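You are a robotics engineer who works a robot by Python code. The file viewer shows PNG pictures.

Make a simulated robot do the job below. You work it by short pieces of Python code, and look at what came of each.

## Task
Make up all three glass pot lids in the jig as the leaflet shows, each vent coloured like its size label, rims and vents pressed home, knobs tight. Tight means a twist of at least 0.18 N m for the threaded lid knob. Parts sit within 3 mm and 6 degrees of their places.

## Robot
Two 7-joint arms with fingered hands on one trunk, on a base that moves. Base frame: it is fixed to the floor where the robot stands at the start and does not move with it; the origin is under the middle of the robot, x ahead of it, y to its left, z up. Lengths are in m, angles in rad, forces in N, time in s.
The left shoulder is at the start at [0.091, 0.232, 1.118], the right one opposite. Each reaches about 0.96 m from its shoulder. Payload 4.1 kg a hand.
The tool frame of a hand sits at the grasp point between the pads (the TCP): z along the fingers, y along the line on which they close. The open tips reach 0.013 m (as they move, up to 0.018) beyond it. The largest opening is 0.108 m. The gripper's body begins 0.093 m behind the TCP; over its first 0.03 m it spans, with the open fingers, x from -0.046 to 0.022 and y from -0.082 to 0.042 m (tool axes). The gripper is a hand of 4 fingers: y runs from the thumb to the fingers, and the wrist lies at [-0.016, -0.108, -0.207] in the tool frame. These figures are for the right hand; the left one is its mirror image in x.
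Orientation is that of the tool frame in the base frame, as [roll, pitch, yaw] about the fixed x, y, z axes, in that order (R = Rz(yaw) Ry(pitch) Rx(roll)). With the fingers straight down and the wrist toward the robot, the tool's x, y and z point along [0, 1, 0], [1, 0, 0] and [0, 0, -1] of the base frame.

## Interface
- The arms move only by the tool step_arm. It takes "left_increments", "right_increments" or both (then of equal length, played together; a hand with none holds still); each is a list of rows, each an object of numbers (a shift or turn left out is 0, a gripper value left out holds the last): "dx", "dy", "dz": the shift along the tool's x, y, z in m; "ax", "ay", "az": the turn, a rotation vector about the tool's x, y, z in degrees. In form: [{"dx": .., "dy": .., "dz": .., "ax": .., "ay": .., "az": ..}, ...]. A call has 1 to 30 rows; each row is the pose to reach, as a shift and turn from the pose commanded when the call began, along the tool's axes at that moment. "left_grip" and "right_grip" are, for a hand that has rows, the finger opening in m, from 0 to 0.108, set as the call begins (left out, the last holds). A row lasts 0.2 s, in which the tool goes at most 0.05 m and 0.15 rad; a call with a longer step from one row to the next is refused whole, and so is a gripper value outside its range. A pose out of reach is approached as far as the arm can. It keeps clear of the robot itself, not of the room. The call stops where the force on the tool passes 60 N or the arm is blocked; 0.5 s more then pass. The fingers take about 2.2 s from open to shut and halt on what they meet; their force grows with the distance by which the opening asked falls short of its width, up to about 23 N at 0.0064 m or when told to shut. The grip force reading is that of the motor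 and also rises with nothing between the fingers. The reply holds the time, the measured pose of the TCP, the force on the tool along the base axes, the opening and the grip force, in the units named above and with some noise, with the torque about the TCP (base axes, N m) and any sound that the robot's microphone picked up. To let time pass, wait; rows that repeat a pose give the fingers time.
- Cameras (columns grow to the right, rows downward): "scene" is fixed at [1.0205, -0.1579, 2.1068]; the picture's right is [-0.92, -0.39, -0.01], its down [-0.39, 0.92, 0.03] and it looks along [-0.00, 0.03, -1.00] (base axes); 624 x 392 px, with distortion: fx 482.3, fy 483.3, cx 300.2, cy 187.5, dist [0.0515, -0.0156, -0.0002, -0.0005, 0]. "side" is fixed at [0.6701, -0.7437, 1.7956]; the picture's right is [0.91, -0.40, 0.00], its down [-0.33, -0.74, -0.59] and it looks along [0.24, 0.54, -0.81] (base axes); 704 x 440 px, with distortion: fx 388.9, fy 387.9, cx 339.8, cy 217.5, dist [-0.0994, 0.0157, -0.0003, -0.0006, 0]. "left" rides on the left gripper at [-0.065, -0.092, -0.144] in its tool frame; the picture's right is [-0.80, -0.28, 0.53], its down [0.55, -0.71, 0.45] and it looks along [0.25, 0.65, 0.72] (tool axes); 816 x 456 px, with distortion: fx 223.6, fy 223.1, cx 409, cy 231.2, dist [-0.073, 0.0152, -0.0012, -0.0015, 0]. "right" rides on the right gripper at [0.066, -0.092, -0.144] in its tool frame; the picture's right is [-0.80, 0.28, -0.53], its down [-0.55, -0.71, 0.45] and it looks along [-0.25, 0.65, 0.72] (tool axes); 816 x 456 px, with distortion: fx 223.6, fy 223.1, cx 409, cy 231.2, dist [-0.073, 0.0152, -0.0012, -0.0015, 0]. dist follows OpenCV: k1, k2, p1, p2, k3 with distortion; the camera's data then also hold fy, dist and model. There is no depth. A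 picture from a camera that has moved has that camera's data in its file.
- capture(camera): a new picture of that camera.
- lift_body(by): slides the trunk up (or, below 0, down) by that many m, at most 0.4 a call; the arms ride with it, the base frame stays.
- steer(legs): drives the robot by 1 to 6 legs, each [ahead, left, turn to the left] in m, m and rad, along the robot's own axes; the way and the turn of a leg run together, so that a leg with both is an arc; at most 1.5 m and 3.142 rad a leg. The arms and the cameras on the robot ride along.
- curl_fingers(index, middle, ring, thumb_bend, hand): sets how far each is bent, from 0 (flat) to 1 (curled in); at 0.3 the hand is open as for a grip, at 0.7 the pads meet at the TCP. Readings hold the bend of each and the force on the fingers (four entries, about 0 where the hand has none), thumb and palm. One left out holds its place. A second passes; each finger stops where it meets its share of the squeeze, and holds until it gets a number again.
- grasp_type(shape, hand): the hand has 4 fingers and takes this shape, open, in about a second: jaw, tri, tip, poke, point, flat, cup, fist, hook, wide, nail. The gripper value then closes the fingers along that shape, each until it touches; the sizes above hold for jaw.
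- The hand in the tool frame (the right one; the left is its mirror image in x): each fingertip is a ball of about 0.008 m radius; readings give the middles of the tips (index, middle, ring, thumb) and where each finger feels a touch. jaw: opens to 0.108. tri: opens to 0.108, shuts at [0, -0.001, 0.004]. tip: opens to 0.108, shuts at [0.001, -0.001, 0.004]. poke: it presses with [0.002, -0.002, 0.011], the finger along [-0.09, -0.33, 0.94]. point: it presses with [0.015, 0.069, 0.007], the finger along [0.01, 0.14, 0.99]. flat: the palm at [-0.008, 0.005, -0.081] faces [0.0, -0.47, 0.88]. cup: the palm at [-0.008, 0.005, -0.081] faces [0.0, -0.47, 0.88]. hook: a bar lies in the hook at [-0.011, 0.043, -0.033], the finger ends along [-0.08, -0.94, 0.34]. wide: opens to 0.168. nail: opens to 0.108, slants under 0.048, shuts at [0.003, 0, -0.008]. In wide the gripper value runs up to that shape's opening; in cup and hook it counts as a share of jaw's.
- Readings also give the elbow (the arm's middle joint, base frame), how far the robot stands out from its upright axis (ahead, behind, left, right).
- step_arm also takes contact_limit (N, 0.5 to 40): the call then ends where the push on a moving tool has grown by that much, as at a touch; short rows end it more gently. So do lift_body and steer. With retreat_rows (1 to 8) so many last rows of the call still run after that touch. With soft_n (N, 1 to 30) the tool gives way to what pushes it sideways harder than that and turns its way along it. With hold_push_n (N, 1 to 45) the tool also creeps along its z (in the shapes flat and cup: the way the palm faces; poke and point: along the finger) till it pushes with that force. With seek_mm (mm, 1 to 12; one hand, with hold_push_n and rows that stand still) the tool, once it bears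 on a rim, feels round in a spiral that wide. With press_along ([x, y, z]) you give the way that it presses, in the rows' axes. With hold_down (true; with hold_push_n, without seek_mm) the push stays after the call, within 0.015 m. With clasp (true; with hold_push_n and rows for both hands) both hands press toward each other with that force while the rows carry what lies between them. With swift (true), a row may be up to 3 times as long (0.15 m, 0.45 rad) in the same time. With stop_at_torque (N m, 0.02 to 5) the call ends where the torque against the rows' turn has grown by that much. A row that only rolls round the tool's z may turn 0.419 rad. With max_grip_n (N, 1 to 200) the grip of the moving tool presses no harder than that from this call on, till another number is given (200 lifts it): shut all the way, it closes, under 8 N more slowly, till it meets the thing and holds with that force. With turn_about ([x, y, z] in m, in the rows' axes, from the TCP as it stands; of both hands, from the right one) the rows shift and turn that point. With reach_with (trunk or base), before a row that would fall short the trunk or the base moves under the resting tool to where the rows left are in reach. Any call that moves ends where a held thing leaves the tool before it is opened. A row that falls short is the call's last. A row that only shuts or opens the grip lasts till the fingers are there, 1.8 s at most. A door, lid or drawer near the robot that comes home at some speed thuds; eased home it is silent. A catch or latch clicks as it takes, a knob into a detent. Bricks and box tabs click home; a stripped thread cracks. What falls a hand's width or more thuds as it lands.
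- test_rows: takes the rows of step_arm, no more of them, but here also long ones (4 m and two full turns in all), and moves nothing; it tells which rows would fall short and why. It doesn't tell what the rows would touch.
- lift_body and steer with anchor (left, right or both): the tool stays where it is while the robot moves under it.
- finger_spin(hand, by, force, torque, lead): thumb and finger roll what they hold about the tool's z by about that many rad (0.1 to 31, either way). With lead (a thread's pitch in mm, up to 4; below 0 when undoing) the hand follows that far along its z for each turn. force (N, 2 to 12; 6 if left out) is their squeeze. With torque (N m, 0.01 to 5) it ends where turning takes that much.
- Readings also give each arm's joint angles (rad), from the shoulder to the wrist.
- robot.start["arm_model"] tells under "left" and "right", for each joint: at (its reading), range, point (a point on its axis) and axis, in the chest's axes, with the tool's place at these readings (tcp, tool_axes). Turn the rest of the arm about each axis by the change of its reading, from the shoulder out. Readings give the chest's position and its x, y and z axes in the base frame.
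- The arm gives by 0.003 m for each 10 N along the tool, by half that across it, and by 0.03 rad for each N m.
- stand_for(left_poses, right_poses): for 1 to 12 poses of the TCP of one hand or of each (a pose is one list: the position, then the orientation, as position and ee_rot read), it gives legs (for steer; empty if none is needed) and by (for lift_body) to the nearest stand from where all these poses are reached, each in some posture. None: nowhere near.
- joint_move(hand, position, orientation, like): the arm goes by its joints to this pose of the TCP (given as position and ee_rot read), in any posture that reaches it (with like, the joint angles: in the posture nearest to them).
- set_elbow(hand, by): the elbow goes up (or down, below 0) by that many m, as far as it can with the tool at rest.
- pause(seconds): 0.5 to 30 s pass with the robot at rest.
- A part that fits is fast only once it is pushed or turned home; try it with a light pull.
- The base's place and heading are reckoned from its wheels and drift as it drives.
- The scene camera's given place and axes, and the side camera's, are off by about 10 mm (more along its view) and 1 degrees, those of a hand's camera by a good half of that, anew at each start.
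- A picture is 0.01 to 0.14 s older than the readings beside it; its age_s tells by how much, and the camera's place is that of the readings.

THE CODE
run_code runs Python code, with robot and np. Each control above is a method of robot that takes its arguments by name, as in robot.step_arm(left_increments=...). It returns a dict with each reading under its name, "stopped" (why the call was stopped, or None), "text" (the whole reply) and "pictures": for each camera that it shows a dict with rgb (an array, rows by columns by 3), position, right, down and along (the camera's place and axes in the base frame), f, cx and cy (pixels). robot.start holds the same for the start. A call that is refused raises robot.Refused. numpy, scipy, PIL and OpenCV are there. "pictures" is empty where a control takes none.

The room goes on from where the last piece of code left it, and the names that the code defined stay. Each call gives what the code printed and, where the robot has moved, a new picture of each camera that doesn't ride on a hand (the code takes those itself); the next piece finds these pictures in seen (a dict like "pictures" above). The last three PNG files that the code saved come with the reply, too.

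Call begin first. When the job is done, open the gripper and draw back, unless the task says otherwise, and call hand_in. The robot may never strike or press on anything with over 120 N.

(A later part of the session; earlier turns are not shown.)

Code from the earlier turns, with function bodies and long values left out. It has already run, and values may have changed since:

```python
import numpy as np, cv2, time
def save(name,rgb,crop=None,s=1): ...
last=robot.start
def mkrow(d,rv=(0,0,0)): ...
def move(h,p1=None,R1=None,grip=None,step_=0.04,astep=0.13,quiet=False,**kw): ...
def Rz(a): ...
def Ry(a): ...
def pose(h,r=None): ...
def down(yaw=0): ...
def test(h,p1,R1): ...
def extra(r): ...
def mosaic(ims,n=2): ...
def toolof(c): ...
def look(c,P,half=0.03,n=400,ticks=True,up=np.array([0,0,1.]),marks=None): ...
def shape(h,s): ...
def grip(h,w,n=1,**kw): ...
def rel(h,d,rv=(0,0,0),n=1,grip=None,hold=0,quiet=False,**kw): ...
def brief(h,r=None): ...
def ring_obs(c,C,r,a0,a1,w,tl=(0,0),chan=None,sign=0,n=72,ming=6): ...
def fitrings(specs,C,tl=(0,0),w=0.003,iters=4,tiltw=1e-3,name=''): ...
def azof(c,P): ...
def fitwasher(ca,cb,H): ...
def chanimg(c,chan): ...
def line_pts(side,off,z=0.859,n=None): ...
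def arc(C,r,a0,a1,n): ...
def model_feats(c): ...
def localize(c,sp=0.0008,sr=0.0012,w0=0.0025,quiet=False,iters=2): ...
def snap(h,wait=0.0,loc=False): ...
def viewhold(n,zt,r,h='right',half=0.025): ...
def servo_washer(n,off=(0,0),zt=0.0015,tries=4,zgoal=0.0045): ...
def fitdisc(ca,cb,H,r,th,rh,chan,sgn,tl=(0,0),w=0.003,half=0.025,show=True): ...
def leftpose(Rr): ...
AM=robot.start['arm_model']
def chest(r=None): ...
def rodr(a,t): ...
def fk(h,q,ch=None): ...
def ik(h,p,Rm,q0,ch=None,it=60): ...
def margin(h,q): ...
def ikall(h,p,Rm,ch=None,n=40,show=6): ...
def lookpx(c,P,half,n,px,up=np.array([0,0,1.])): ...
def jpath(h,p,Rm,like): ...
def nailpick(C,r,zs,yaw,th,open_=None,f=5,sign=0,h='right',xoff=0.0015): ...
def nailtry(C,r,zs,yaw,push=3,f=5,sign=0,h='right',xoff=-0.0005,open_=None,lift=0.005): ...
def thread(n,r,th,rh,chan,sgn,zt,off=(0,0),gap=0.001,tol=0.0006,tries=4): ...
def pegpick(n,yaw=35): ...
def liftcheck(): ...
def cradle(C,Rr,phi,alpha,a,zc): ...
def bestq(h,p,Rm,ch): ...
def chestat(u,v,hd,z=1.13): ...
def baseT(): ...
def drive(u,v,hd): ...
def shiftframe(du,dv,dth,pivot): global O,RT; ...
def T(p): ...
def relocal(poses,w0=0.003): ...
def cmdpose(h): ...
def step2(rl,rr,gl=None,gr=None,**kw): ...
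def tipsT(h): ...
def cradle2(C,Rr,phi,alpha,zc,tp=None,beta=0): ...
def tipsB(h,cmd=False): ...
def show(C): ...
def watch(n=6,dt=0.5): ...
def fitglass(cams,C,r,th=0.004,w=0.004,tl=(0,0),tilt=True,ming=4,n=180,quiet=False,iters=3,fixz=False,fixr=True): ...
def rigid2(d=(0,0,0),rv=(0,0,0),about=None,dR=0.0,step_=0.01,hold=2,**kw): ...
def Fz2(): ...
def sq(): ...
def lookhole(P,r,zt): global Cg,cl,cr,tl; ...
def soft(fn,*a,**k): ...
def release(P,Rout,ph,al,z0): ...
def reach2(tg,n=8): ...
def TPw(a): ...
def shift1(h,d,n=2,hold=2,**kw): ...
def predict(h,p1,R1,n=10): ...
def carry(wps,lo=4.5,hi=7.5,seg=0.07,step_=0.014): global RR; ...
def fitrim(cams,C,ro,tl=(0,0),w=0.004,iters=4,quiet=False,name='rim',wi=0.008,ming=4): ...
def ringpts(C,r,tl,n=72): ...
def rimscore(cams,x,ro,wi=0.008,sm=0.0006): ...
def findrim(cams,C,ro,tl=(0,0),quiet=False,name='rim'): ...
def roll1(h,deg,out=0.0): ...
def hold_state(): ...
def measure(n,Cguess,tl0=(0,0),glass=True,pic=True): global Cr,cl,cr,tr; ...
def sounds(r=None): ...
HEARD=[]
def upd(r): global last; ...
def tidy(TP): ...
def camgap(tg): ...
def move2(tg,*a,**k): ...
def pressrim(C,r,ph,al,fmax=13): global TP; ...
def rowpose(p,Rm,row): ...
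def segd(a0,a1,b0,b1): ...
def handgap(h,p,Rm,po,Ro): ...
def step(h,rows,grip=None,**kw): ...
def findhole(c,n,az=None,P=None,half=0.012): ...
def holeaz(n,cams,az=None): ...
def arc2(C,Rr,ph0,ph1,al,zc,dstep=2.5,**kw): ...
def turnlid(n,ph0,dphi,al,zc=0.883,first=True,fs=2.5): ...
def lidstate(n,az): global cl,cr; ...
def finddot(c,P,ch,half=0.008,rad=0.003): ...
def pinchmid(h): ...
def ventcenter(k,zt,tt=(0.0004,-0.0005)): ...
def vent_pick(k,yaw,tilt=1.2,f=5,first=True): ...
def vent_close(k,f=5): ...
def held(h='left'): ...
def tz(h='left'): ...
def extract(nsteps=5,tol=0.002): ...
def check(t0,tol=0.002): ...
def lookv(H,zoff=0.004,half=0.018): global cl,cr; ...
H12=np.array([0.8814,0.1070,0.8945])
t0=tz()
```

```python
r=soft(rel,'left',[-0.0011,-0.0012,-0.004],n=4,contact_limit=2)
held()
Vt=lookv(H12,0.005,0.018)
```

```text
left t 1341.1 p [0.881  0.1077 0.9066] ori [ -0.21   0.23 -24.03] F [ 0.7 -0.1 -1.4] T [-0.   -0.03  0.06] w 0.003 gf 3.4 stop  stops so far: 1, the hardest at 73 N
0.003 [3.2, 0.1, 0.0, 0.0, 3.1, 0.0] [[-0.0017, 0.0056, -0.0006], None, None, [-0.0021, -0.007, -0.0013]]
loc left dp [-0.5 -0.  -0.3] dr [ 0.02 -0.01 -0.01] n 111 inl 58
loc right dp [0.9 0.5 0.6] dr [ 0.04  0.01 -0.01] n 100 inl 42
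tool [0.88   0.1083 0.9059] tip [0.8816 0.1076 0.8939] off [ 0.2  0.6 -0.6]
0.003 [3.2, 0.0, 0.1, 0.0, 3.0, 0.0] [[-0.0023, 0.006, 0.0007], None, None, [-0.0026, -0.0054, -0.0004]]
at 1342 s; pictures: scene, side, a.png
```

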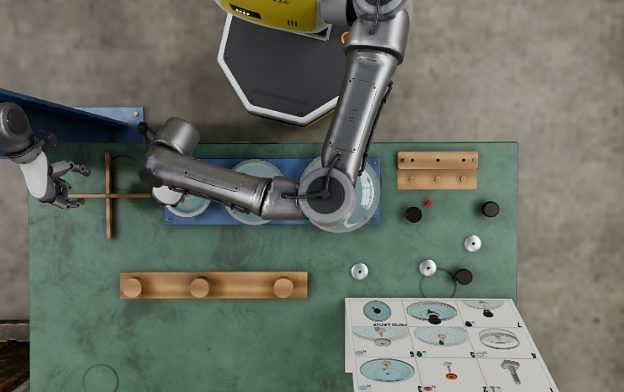

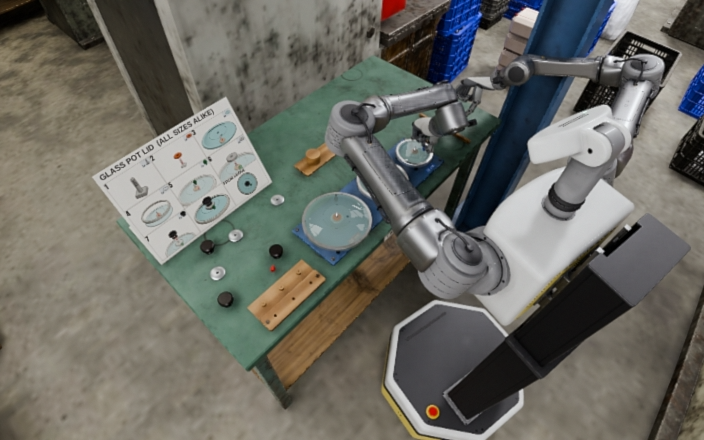

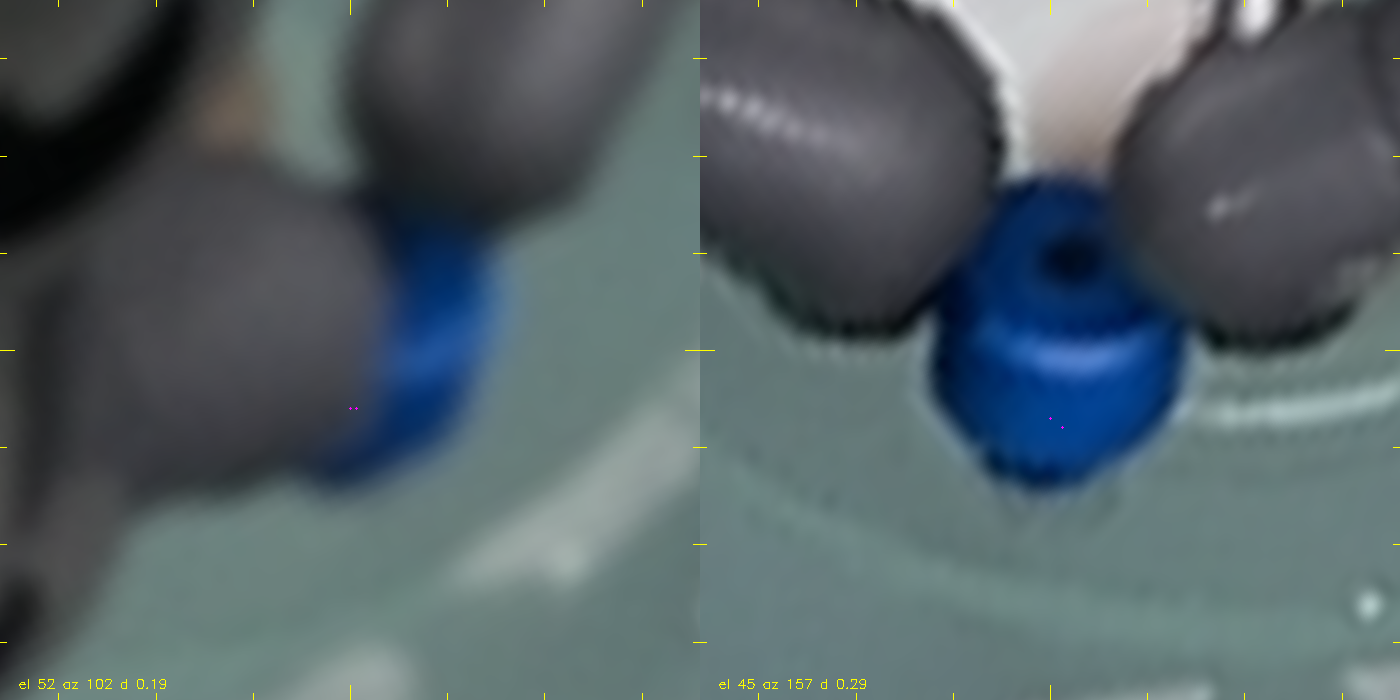

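```python
r=soft(rel,'left',[-0.0008,-0.0008,-0.009],n=10,contact_limit=2.5)
held(); brief('left'); print(HEARD[-3:])
Vt=lookv(H12,0.005,0.018)
```

```text
>>> 1343.9 heard: snap
left t 1343.9 p [0.8803 0.1075 0.9008] ori [ -0.09   0.23 -24.03] F [ 0.1 -0.7 -0.3] T [ 0.01 -0.   -0.03] w 0.003 gf 7.0 stop stopped in row 9 (left hand): the force on the tool changed by as much as was asked; the commanded pose now li heard: snap stops so far: 1, the hardest at 73 N
0.003 [6.3, 0.0, 0.1, 0.0, 6.1, 0.1] [[-0.0029, 0.0059, 0.0002], None, None, [-0.0024, -0.0069, -0.0003]]
left t 1343.9 p [0.8803 0.1075 0.9008] ori [ -0.09   0.23 -24.03] F [ 0.1 -0.7 -0.3] T [ 0.01 -0.   -0.03] w 0.003 gf 7.0 stop stopped in row 9 (left hand): the force on the tool changed by as much as was asked; the commanded pose now li heard: snap stops so far: 1, the hardest at 73 N
[(1011.0, 'heard: snap'), (1285.5, 'heard: snap'), (1343.9, 'heard: snap')]
loc left dp [-0.   0.7  0.2] dr [ 0.03 -0.02  0.01] n 108 inl 60
loc right dp [ 0.5  0.6 -0. ] dr [0.02 0.   0.  ] n 91 inl 45
tool [0.8797 0.1086 0.9011] tip [0.8813 0.1078 0.8891] off [-0.1  0.8 -5.4]
0.004 [3.4, 0.0, 0.0, 0.1, 3.2, 0.0] [[-0.0032, 0.0052, -0.0002], None, None, [-0.0026, -0.0068, -0.0005]]
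at 1344 s; pictures: scene, side, a.png
```

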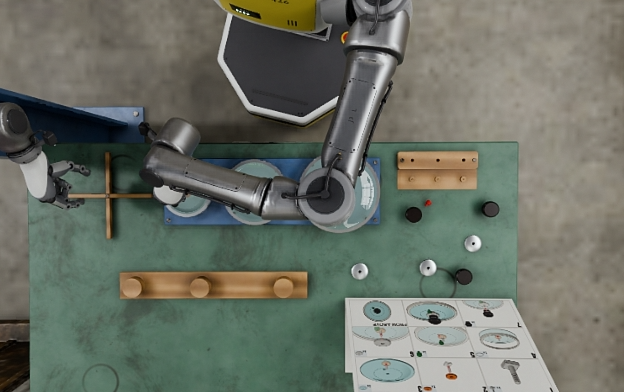

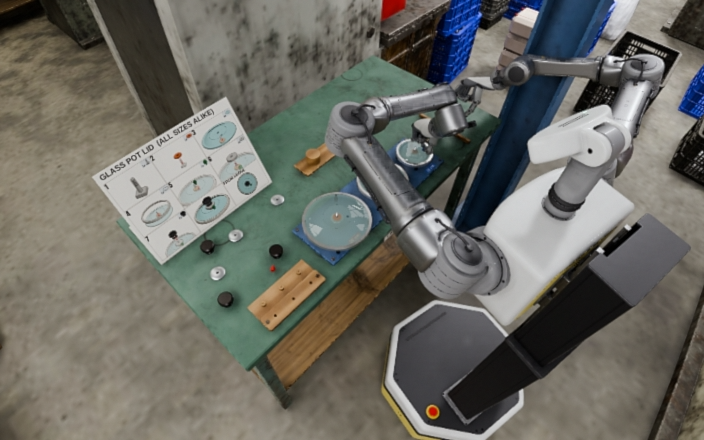

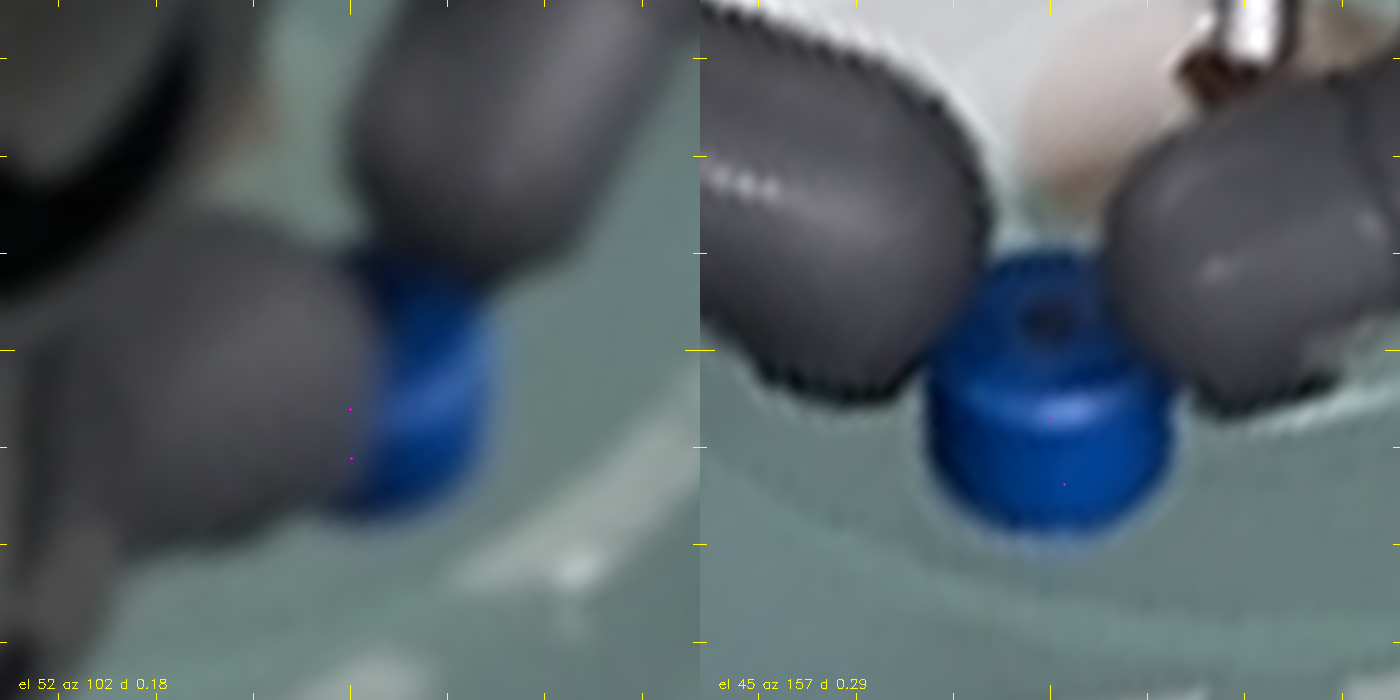

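```python
z=mkrow(np.zeros(3),np.zeros(3))
soft(step,'left',[z]*8,hold_push_n=5); brief('left'); held()
rel('left',[0,0,0.0008])
soft(step,'left',[z]*6,0.020); brief('left'); held()
soft(rel,'left',[0,0,0.026],n=4); held()
Vt=lookv(H12,0.005,0.03)
```

```text
left t 1346.5 p [0.8802 0.1079 0.901 ] ori [ -0.09   0.23 -23.97] F [-1.2  1.   4.1] T [ 0.04 -0.02  0.01] w 0.0045 gf 8.3 stop  stops so far: 1, the hardest at 73 N
0.0045 [9.1, 0.0, 0.1, 0.0, 8.0, 0.0] [[-0.0027, 0.0061, -0.0005], None, None, [-0.0023, -0.0073, -0.0011]]
left t 1347.2 p [0.8803 0.1079 0.901 ] ori [ -0.09   0.23 -23.97] F [-1.1  0.2  4.9] T [ 0.01 -0.01 -0.02] w 0.0043 gf 8.6 stop  stops so far: 1, the hardest at 73 N
left t 1350.0 p [0.8805 0.1077 0.901 ] ori [ -0.21   0.23 -24.03] F [ 0.1  0.2 -0.1] T [-0.03 -0.06 -0.01] w 0.0188 gf 0.1 stop  stops so far: 1, the hardest at 73 N
0.0188 [0.0, 0.0, 0.0, 0.0, 0.0, 0.0] None
left t 1351.4 p [0.8791 0.1091 0.9251] ori [ -0.21   0.23 -24.03] F [-0.6 -0.2  0.7] T [ 0.03 -0.01 -0.04] w 0.0188 gf 0.1 stop  stops so far: 1, the hardest at 73 N
0.0188 [0.1, 0.1, 0.0, 0.0, 0.0, 0.0] None
loc left dp [-0.1 -0.4 -0.1] dr [ 0.   -0.02 -0.04] n 122 inl 62
loc right dp [0.5 0.7 0.4] dr [ 0.01 -0.   -0.01] n 103 inl 50
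tool [0.8795 0.1079 0.9249] tip [0.8811 0.1072 0.9129] off [-0.3  0.2 18.4]
0.0188 [0.1, 0.1, 0.1, 0.1, 0.1, 0.0] None
at 1352 s; pictures: scene, side, a.png
```

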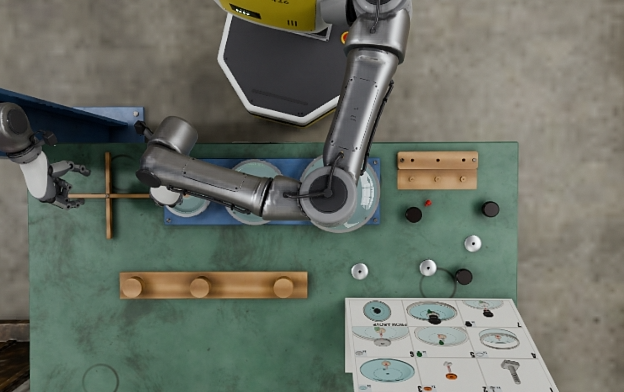

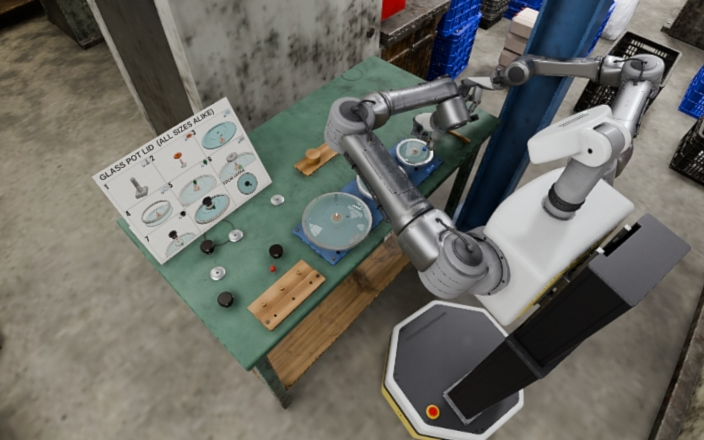

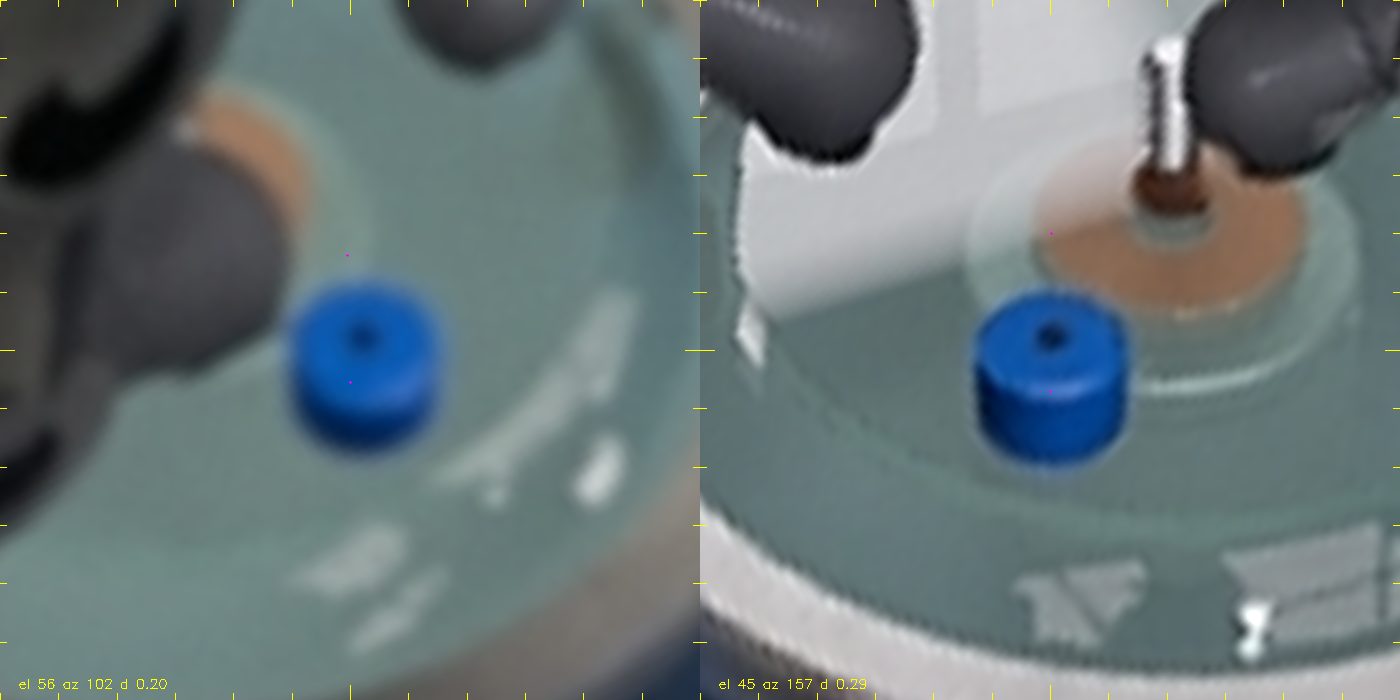

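```python
print([k for k in last if k.startswith('left')])
print(tipsT('left')); print(tipsT('right'))
print(last['left_joint angles'] if 'left_joint angles' in last else None)
for j in robot.start['arm_model']['left']['joints'] if 'joints' in robot.start['arm_model']['left'] else []: print(j)
```

```text
['left_position', 'left_ee_rot', 'left_ft_force', 'left_mean force', 'left_wrist_torque', 'left_gripper_width', 'left_gripper_force', 'left_shape', 'left_bend', 'left_finger forces', 'left_fingertips', 'left_joint angles', 'left_elbow']
(array([-0.0015,  0.0175, -0.007 ]), array([ 0.0004, -0.0189, -0.0083]))
(array([0.0002, 0.0341, 0.0038]), array([-0.0035, -0.0342,  0.0025]))
[1.731, 0.4, -1.408, 1.681, -2.056, 1.384, -1.583]
at 1352 s; pictures: none, as the robot has not moved
```

```python
print(last['left_fingertips'],last['left_bend']); print(last['right_fingertips'],last['right_bend'])
print(np.array(AM['left']['range']).round(2))
def lean(yaw,a):
    """left/right hand; a>0: body leans toward tool +x side"""
    return down(yaw)@Ry(-a)
Rm=lean(40,45); print('tool z',Rm[:,2].round(2),'x',Rm[:,0].round(2))
rg=np.array(AM['left']['range'])
rng=np.random.default_rng(0)
def sols(h,p,Rm,N=25):
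    rg=np.array(AM[h]['range']); out=[]
    for k in range(N):
        q0=rg[:,0]+(rg[:,1]-rg[:,0])*rng.random(7) if k else np.array(last[h+'_joint angles'])
        q,pts=ik(h,np.array(p),Rm,q0,it=80)
        if q is not None: out.append((np.min(np.minimum(q-rg[:,0],rg[:,1]-q)),q,pts))
    out.sort(key=lambda a:-a[0]); return out
for a in (30,45):
    s=sols('left',[0.252,0.164,0.86],lean(40,a))
    print('pick',a,len(s))
    for m,q,pts in s[:3]: print('  ',round(m,2),q.round(2),'elbow',pts[3].round(2),'wrist',pts[5].round(2))
for yaw in (-60,-30,0,20,40,60,80):
  for a in (-45,-60):
    s=sols('left',[0.501,0.11,0.91],lean(yaw,a))
    print('put',yaw,a,len(s))
    for m,q,pts in s[:2]: print('  ',round(m,2),q.round(2),'elbow',pts[3].round(2),'wrist',pts[5].round(2))
```

```text
[[-0.0015, 0.0175, -0.007], [0.0107, -0.0037, -0.0509], [0.0271, -0.0077, -0.0599], [0.0004, -0.0189, -0.0083]] [0.71, 0.93, 0.95, 0.28]
[[0.0002, 0.0341, 0.0038], [-0.009, -0.0042, -0.0507], [-0.0267, -0.0077, -0.0599], [-0.0035, -0.0342, 0.0025]] [0.51, 0.93, 0.95, 0.52]
[[-1.15  2.97]
 [-0.4   2.57]
 [-2.57  2.57]
 [ 0.03  2.51]
 [-2.86  2.86]
 [-2.01  2.01]
 [-3.    3.  ]]
tool z [ 0.54  0.45 -0.71] x [-0.54 -0.45 -0.71]
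pick 30 14
   0.28 [-0.53  1.25  0.47  2.23 -2.36  1.09 -1.54] elbow [ 0.02 -0.25  1.04] wrist [0.23 0.01 1.03]
   0.21 [ 1.49  0.08  1.99  2.31 -0.57 -1.7  -0.94] elbow [0.54 0.12 1.09] wrist [0.23 0.01 1.03]
   0.18 [ 1.17  2.   -1.67  2.33 -2.64  0.75 -0.74] elbow [ 0.05 -0.16  1.26] wrist [0.23 0.01 1.03]
pick 45 9
   0.31 [-0.65  1.13  0.51  2.2  -2.38  0.76 -1.51] elbow [ 0.03 -0.31  1.01] wrist [ 0.2  -0.02  0.99]
   0.23 [ 0.12  0.07  1.2   2.25 -2.46  1.68 -2.78] elbow [ 0.36 -0.18  0.75] wrist [ 0.2  -0.02  0.99]
   0.15 [ 1.56  0.35  2.23  2.26 -0.53 -1.86 -1.12] elbow [0.46 0.14 1.14] wrist [ 0.2  -0.02  0.99]
put -60 -45 0
put -60 -60 0
put -30 -45 9
   0.08 [ 2.11  0.6  -2.19  2.44 -2.17  1.53 -1.35] elbow [0.46 0.09 1.35] wrist [ 0.56 -0.05  1.07]
   0.06 [ 1.81  0.82 -1.84  2.46 -2.26  1.83 -1.64] elbow [0.37 0.13 1.27] wrist [ 0.56 -0.05  1.07]
put -30 -60 7
   0.16 [ 2.05  0.4  -2.2   2.35 -2.09  1.74 -1.37] elbow [0.53 0.09 1.31] wrist [ 0.6  -0.07  1.03]
   0.11 [ 0.01 -0.29 -0.55  2.32 -1.15 -1.49 -0.73] elbow [ 0.52 -0.26  0.76] wrist [ 0.6  -0.07  1.03]
put 0 -45 9
   0.37 [ 2.05  0.6  -2.14  2.14 -1.77  1.61 -1.32] elbow [0.46 0.1  1.33] wrist [0.64 0.   1.07]
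   0.22 [ 2.22  0.45 -2.34  2.13 -1.68  1.36 -1.28] elbow [0.52 0.06 1.37] wrist [0.64 0.   1.07]
put 0 -60 15
   0.1 [ 2.15  0.36 -2.34  2.42  1.51 -1.57  2.1 ] elbow [0.55 0.07 1.34] wrist [0.67 0.   1.03]
   0.1 [ 1.9   0.52 -2.05  2.03 -1.78  1.91 -1.46] elbow [0.48 0.12 1.27] wrist [0.67 0.   1.03]
put 20 -45 8
   0.11 [ 1.82  0.7  -1.91  1.96 -1.67  1.9  -1.29] elbow [0.41 0.13 1.27] wrist [0.66 0.05 1.07]
   0.08 [ 1.81  0.74 -1.91  2.36  1.58 -1.93  2.24] elbow [0.39 0.13 1.27] wrist [0.66 0.05 1.07]
put 20 -60 10
   0.03 [ 1.83  0.55 -2.03  1.81 -1.6   1.98 -1.43] elbow [0.46 0.13 1.25] wrist [0.7  0.07 1.03]
   0.03 [ 0.4  -0.32 -0.24  1.78 -1.57 -1.98 -0.22] elbow [ 0.57 -0.14  0.8 ] wrist [0.7  0.07 1.03]
put 40 -45 7
   0.03 [ 1.76  0.73 -1.89  1.78 -1.51  1.97 -1.18] elbow [0.39 0.13 1.24] wrist [0.67 0.11 1.07]
   0.03 [ 1.75  0.73 -1.89  1.78 -1.51  1.98 -1.18] elbow [0.39 0.13 1.24] wrist [0.67 0.11 1.07]
put 40 -60 8
   0.09 [ 1.87  0.54 -2.17  1.62 -1.33  1.92 -1.4 ] elbow [0.47 0.13 1.26] wrist [0.7  0.14 1.03]
   0.03 [ 1.82  0.57 -2.1   1.62 -1.37  1.98 -1.39] elbow [0.46 0.13 1.25] wrist [0.7  0.14 1.03]
put 60 -45 10
   0.28 [ 1.96  0.65 -2.29  1.64 -1.11  1.72 -1.15] elbow [0.43 0.12 1.3 ] wrist [0.66 0.17 1.07]
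   0.27 [ 1.94  0.66 -2.26  1.64 -1.13  1.74 -1.14] elbow [0.43 0.12 1.3 ] wrist [0.66 0.17 1.07]
put 60 -60 5
   0.03 [ 1.81  0.6  -2.19  1.47 -1.14  1.98 -1.32] elbow [0.44 0.13 1.25] wrist [0.68 0.2  1.03]
   0.03 [ 1.81  0.6  -2.19  1.47 -1.14  1.98 -1.32] elbow [0.44 0.13 1.25] wrist [0.68 0.2  1.03]
put 80 -45 7
   0.15 [ 1.81  0.77 -2.16  1.54 -1.01  1.85 -0.96] elbow [0.38 0.13 1.26] wrist [0.63 0.22 1.07]
   0.03 [ 1.69  0.82 -1.95  1.53 -1.12  1.98 -0.89] elbow [0.35 0.14 1.23] wrist [0.63 0.22 1.07]
put 80 -60 11
   0.08 [ 1.89  0.58 -2.49  1.38 -0.78  1.86 -1.32] elbow [0.45 0.13 1.27] wrist [0.64 0.26 1.03]
   0.07 [ 1.82  0.64 -2.35  1.38 -0.86  1.93 -1.25] elbow [0.42 0.13 1.25] wrist [0.64 0.26 1.03]
at 1352 s; pictures: none, as the robot has not moved
```

```python
move('left',np.array([0.88,0.12,0.955]),down(-24),quiet=True)
move('left',np.array([0.60,0.19,0.955]),down(-10),quiet=True)
print(last['left_joint angles'])
q,pts=predict('left',np.array([0.40,0.21,0.95]),down(10)); print(q)
move('left',np.array([0.40,0.21,0.95]),down(10),quiet=True)
print(last['left_joint angles'])
q,pts=predict('left',np.array([0.25,0.17,0.91]),down(30)); print(q)
move('left',np.array([0.25,0.18,0.92]),down(30))
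print(last['left_joint angles'],last['left_elbow'])
cl=snap('left',0.5,loc=True)
RV=np.array([0.252,0.164,0.8554])
save('a.png',mosaic([look(cl,RV,0.03,700),look(cl,RV,0.10,700)]))
```

```text
[1.623, 1.131, -1.419, 2.115, -2.018, 1.342, -1.635]
[ 1.5221  1.5969 -1.4717  2.1748 -2.0121  1.2632 -1.6814]
[1.511, 1.604, -1.464, 2.178, -2.018, 1.251, -1.681]
[ 1.3859  1.8976 -1.5553  2.2185 -2.0995  1.1966 -1.5533]
left t 1358.9 p [0.2488 0.1782 0.9201] ori [-0.15  0.29 29.9 ] F [ 0.3  0.1 -0.1] T [0.   0.   0.02] w 0.0188 gf 0.0 stop  stops so far: 1, the hardest at 73 N
[1.361, 1.908, -1.503, 2.194, -2.066, 1.199, -1.599] [0.6493, -0.5426, 1.2552]
loc left dp [-0.5  0.4  0.2] dr [ 0.02  0.01 -0.01] n 23 inl 13
at 1359 s; pictures: scene, side, a.png
```

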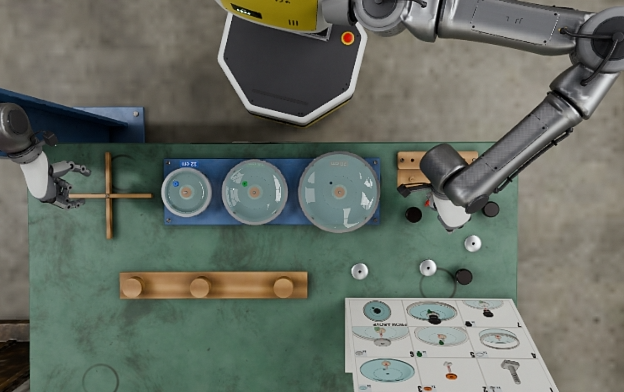

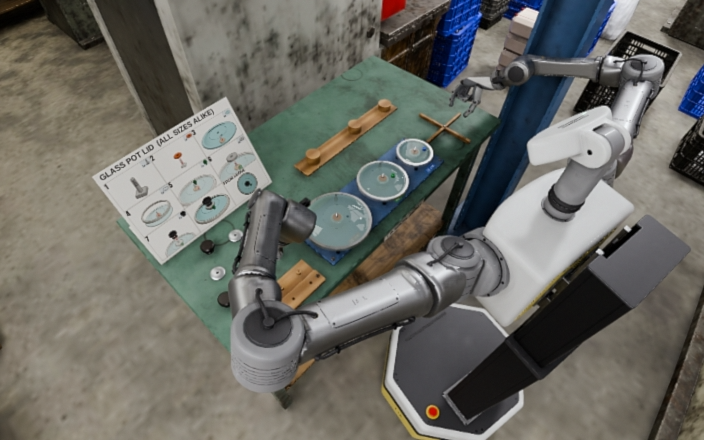

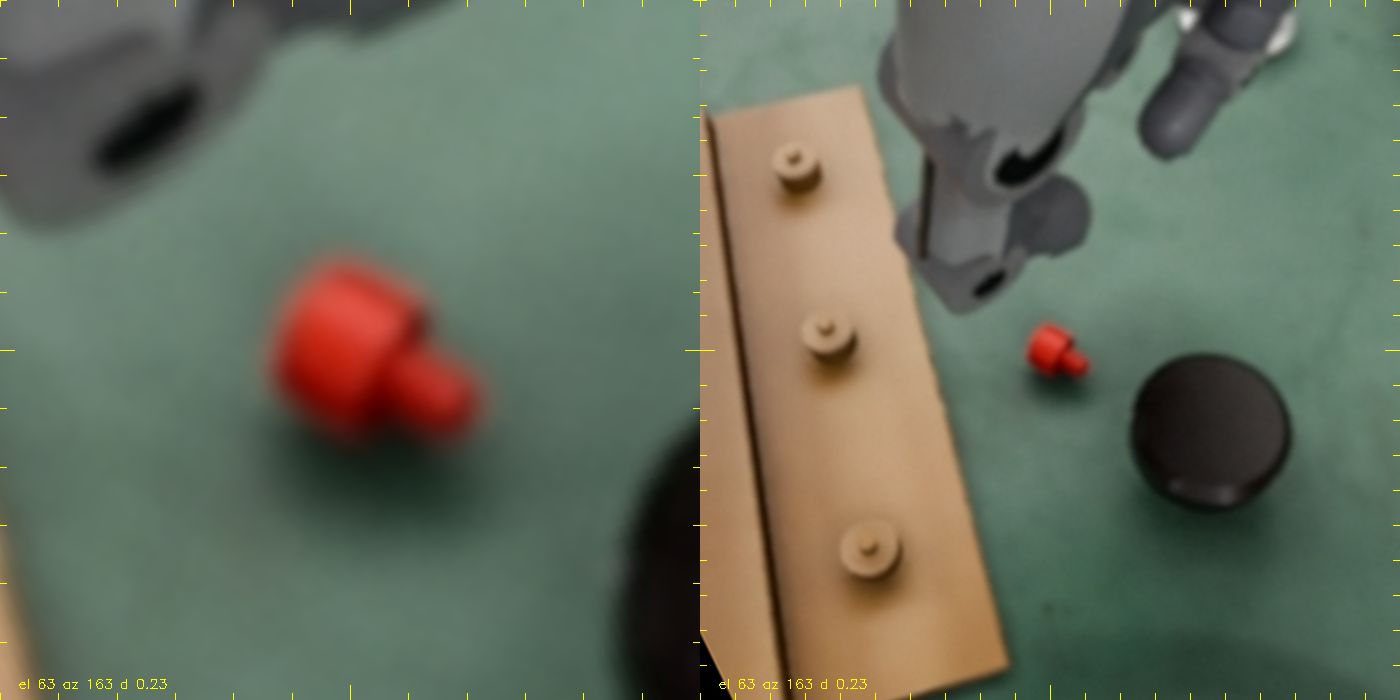

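```python
RO_=Rz(10)@Ry(25)@down(0)
print(predict('right',np.array([0.90,0.2,0.97]),RO_)[0])
move('right',np.array([0.90,0.2,0.97]),RO_,quiet=True)
q,pts=predict('right',np.array([0.47,0.22,0.96]),RO_); print(q,pts.round(2))
move('right',np.array([0.47,0.22,0.96]),RO_)
cl=snap('left',0.5,loc=True);cr=snap('right',loc=True)
save('a.png',mosaic([look(cl,RV,0.02,700),look(cr,RV,0.02,700)]))
save('b.png',cr['rgb'])
```

```text
[ 1.4209  1.1894 -1.4507  1.6184 -1.1614  0.6531 -2.8781]
[ 1.8545  0.2905 -1.5855  1.3585 -1.7088  0.6592 -1.7769] [[ 0.78 -0.36  1.12]
 [ 0.85 -0.36  1.15]
 [ 0.87 -0.25  1.18]
 [ 0.88  0.02  1.24]
 [ 0.8   0.09  1.23]
 [ 0.59  0.13  1.14]
 [ 0.57  0.16  1.1 ]]
right t 1364.8 p [0.47   0.22   0.9606] ori [ 0.03 24.92  9.73] F [-0.2  0.1 -0.3] T [0.   0.01 0.02] w 0.0521 gf 0.0 stop  stops so far: 1, the hardest at 73 N
loc left dp [0.1 0.4 0.1] dr [ 0.01 -0.   -0.01] n 22 inl 16
loc right dp [-0.3  1.1  0.2] dr [ 0.04 -0.01  0.01] n 80 inl 56
at 1365 s; pictures: scene, side, a.png, b.png
```

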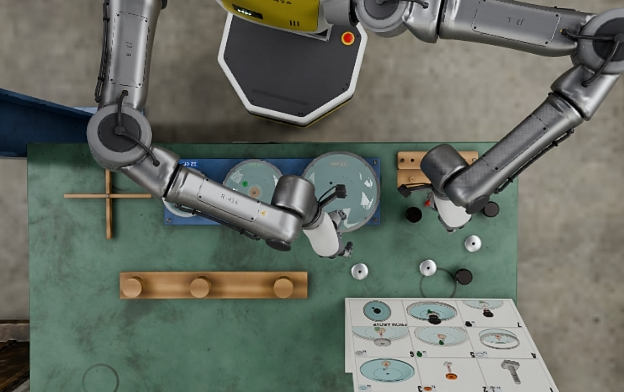

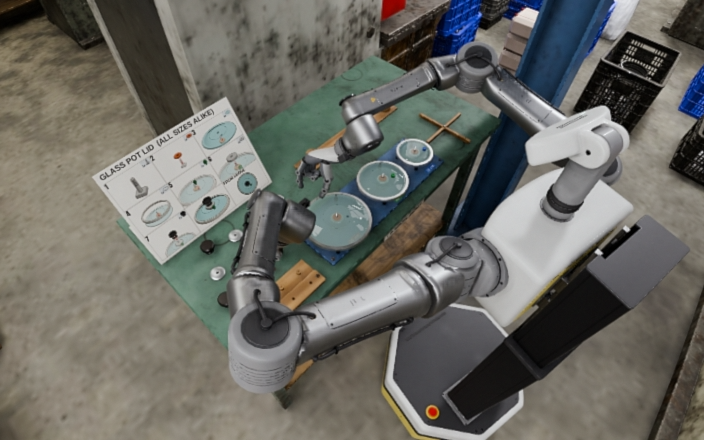

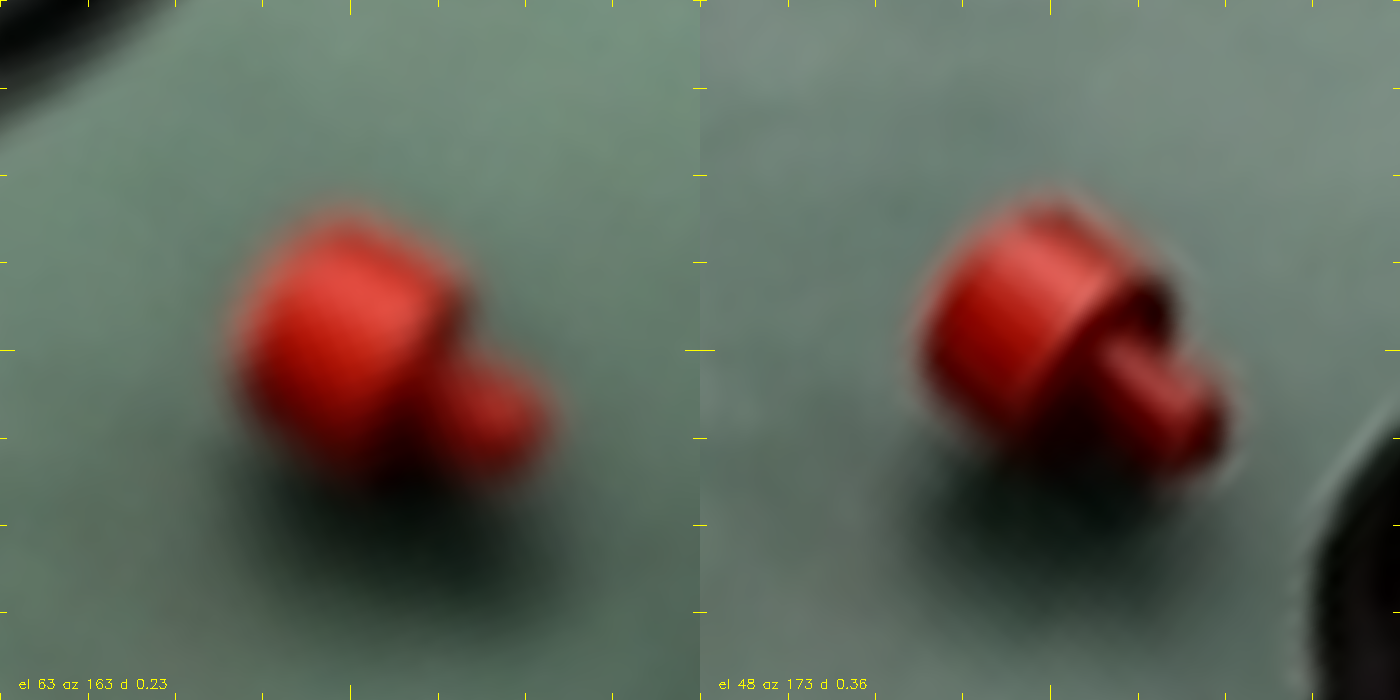

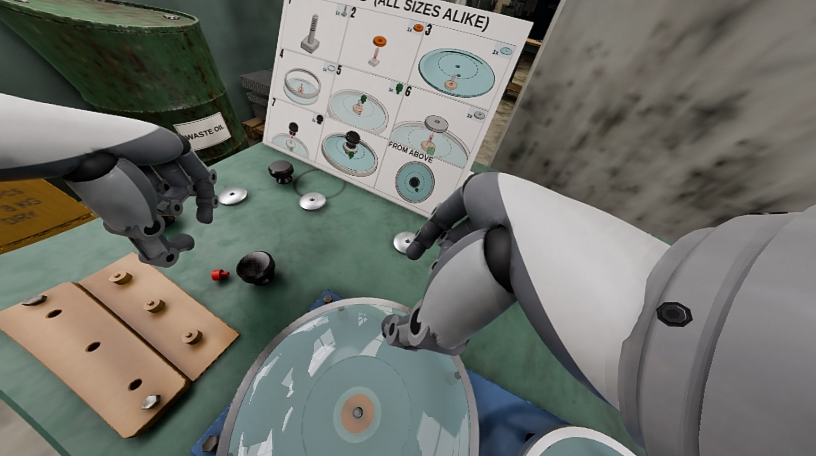

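```python
from scipy.optimize import minimize
def vproj(c,P,half,n,Q):
    P=np.array(P,float); d=P-c['position']; L=np.linalg.norm(d); d=d/L
    ex=np.cross(d,[0,0,1.]); ex/=np.linalg.norm(ex); ey=np.cross(ex,d); res=2*half/n
    r_=np.array(Q,float).reshape(-1,3)-c['position']; r_=r_*(L/(r_@d))[:,None]+c['position']-P
    return np.stack([n/2+r_@ex/res,n/2-r_@ey/res],1)
def ring3(C,a,r,m=36):
    a=np.array(a,float); e1=np.cross(a,[0.3,0.5,0.81]); e1/=np.linalg.norm(e1); e2=np.cross(a,e1); t=np.linspace(0,2*np.pi,m,endpoint=False)
    return C+r*(np.outer(np.cos(t),e1)+np.outer(np.sin(t),e2))
def ventparts(C,a):
    return [np.r_[ring3(C-0.004*a,a,0.0055),ring3(C-0.003*a,a,0.0064),ring3(C+0.004*a,a,0.0064)],np.r_[ring3(C+0.004*a,a,0.0025),ring3(C+0.010*a,a,0.0031),ring3(C+0.012*a,a,0.002)]]
def ventmask(c,P,half,n,C,a):
    m=np.zeros((n,n),np.uint8)
    for pts in ventparts(C,a):
        h=cv2.convexHull((vproj(c,P,half,n,pts)*16).astype(np.int32)); cv2.fillConvexPoly(m,h,255,cv2.LINE_AA,4)
    return m.astype(float)/255
def redness(im):
    f=im.astype(float); return np.clip(((f[...,0]-f[...,1])/(f[...,0]+f[...,1]+25)+0.12)/0.4,0,1)
def axv(az,el): az,el=np.radians([az,el]); return np.array([np.cos(az)*np.cos(el),np.sin(az)*np.cos(el),np.sin(el)])
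def drawvent(im,c,P,half,C,a):
    n=im.shape[0]; im=im.copy()
    for pts in ventparts(C,a):
        h=cv2.convexHull(vproj(c,P,half,n,pts).astype(np.int32)); cv2.polylines(im,[h],True,(0,255,255),1)
    return im
def fitlying(c,P,az0,z=0.8554,half=0.02,n=160):
    rd=redness(look(c,P,half,n,ticks=False))
    def cost(x):
        m=cv2.GaussianBlur(ventmask(c,P,half,n,np.array([P[0]+x[0]*1e-3,P[1]+x[1]*1e-3,z]),axv(az0+x[2]*5,0)),(0,0),2); return ((m-rd)**2).sum()
    o=minimize(cost,[0,0,0],method='Nelder-Mead',options=dict(initial_simplex=np.r_[np.zeros((1,3)),np.eye(3)*1.5],xatol=0.02,fatol=0.01))
    return np.array([P[0]+o.x[0]*1e-3,P[1]+o.x[1]*1e-3,z]),az0+o.x[2]*5,o.fun
ims=[]
for c in (cl,cr):
    C,az,f=fitlying(c,RV,44); print(C,az,f); ims.append(drawvent(look(c,RV,0.02,700),c,RV,0.02,C,axv(az,0)))
save('a.png',mosaic(ims))
p,Rm=toolof(cl)
save('b.png',look(cr,p+Rm@np.array([0,-0.01,-0.03]),0.08,900))
```

```text
[0.2516 0.164  0.8554] 37.07375402361724 522.2746622568661
[0.2507 0.1637 0.8554] 37.69660779814506 652.150876637214
at 1365 s; pictures: a.png, b.png
```

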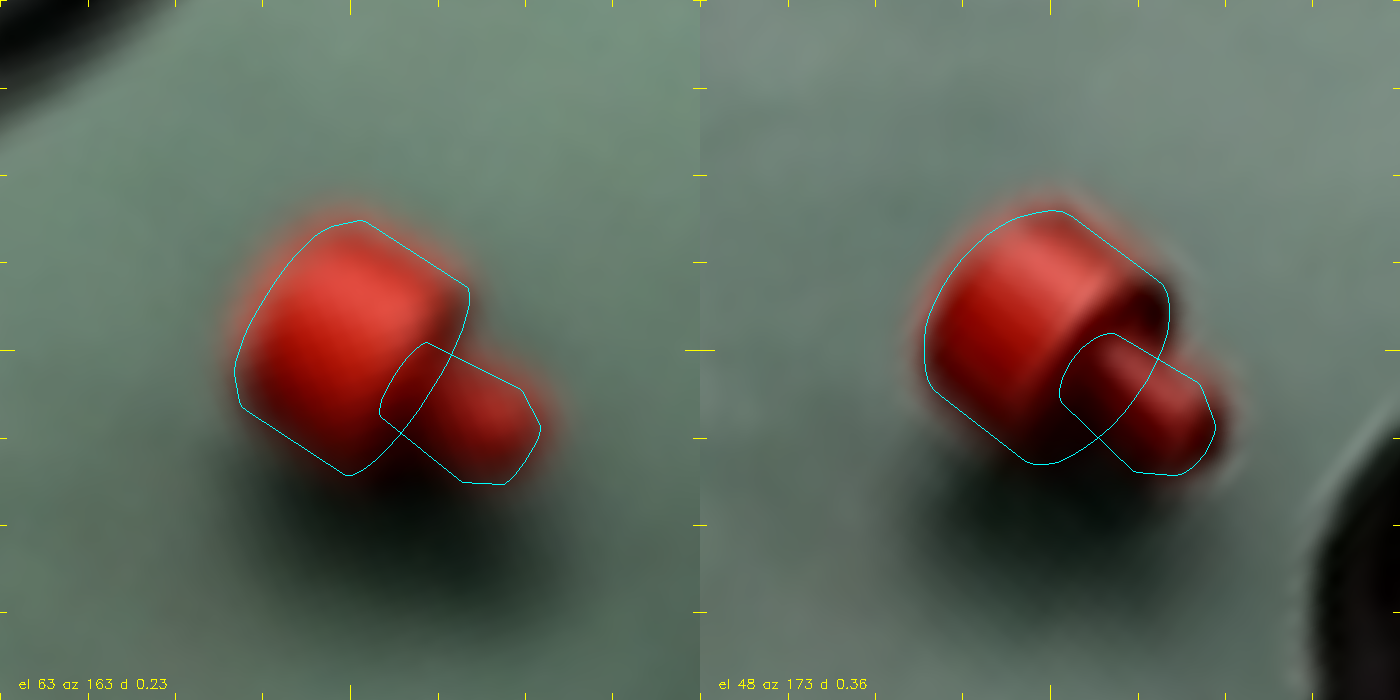

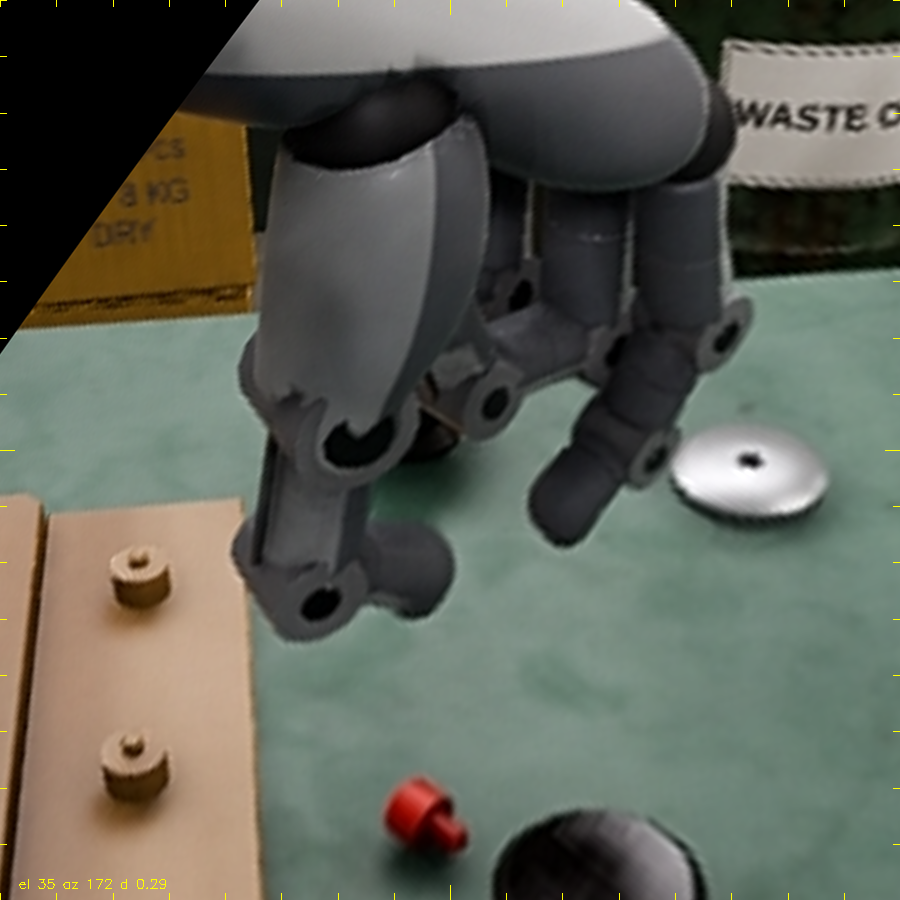

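```python
RV=np.array([0.2513,0.1639,0.8554]); AZV=37.4
shape('left','tip'); grip('left',0.024,2); print(last['left_fingertips'],last['left_gripper_width'])
Rp=lean(AZV,35)
def ballmid(h='left'):
    a,b=tipsT(h); return (a+b)/2
bm=ballmid(); print(bm)
pt=RV+[0,0,0.04]-Rp@bm
q,pts=predict('left',pt,Rp); print(q); 
if q is not None: print(pts.round(2))
print(test('left',pt,Rp))
```

```text
[[-0.0005, 0.0185, 0.004], [0.0092, -0.0043, -0.0495], [0.0274, -0.0071, -0.0592], [0.0009, -0.0197, 0.0027]] 0.0241
[ 0.0002 -0.0006  0.0034]
[ 1.2918  2.111  -1.7276  2.3305 -2.56    0.6101 -0.8504]
[[ 0.46 -0.27  1.13]
 [ 0.4  -0.24  1.14]
 [ 0.29 -0.24  1.18]
 [ 0.04 -0.2   1.26]
 [ 0.07 -0.11  1.21]
 [ 0.21 -0.    1.06]
 [ 0.21  0.04  1.02]]
every row is in reach
left fingertips at the last pose, as now bent (base frame): [[0.7, -0.19, 0.896], [0.701, -0.234, 0.935], [0.694, -0.253, 0.932], [0.733, -0.21, 0.897]]
at 1369 s; pictures: scene, side
```

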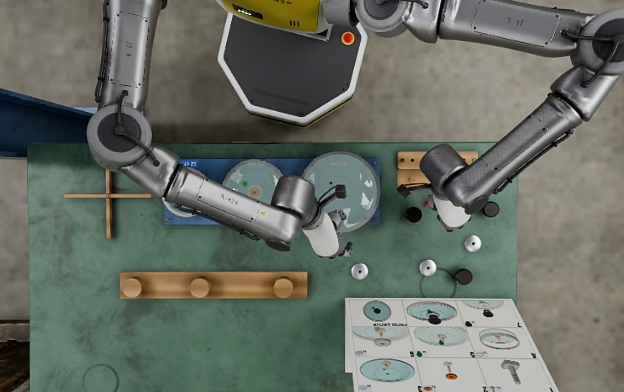

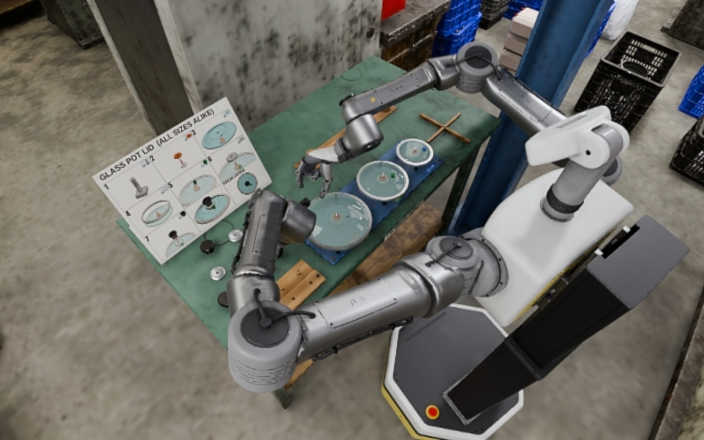

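```python
move('left',pt,Rp); print(last['left_joint angles'])
cl=snap('left',0.5,loc=True);cr=snap('right',loc=True)
p,Rm=toolof(cl); tp=np.array(last['left_fingertips'])@Rm.T+p
save('a.png',mosaic([look(cl,RV+[0,0,0.02],0.05,700,marks=tp),look(cr,RV+[0,0,0.03],0.06,700,marks=tp)]))
print(tp)
```

```text
left t 1370.9 p [0.2527 0.1625 0.9007] ori [ -0.09 -35.35  37.64] F [ 0.5 -0.3 -0.8] T [0.   0.03 0.02] w 0.0241 gf 0.1 stop  stops so far: 1, the hardest at 73 N
[1.354, 2.133, -1.782, 2.346, -2.553, 0.614, -0.866]
loc left dp [-1.5 -0.4 -0.6] dr [-0.02  0.05  0.  ] n 34 inl 15
loc right dp [-0.4  1.1  0.2] dr [ 0.05 -0.01  0.04] n 83 inl 56
[[0.2416 0.1784 0.8965]
 [0.2249 0.1366 0.9346]
 [0.2104 0.1219 0.9321]
 [0.2634 0.147  0.8967]]
at 1371 s; pictures: scene, side, a.png
```

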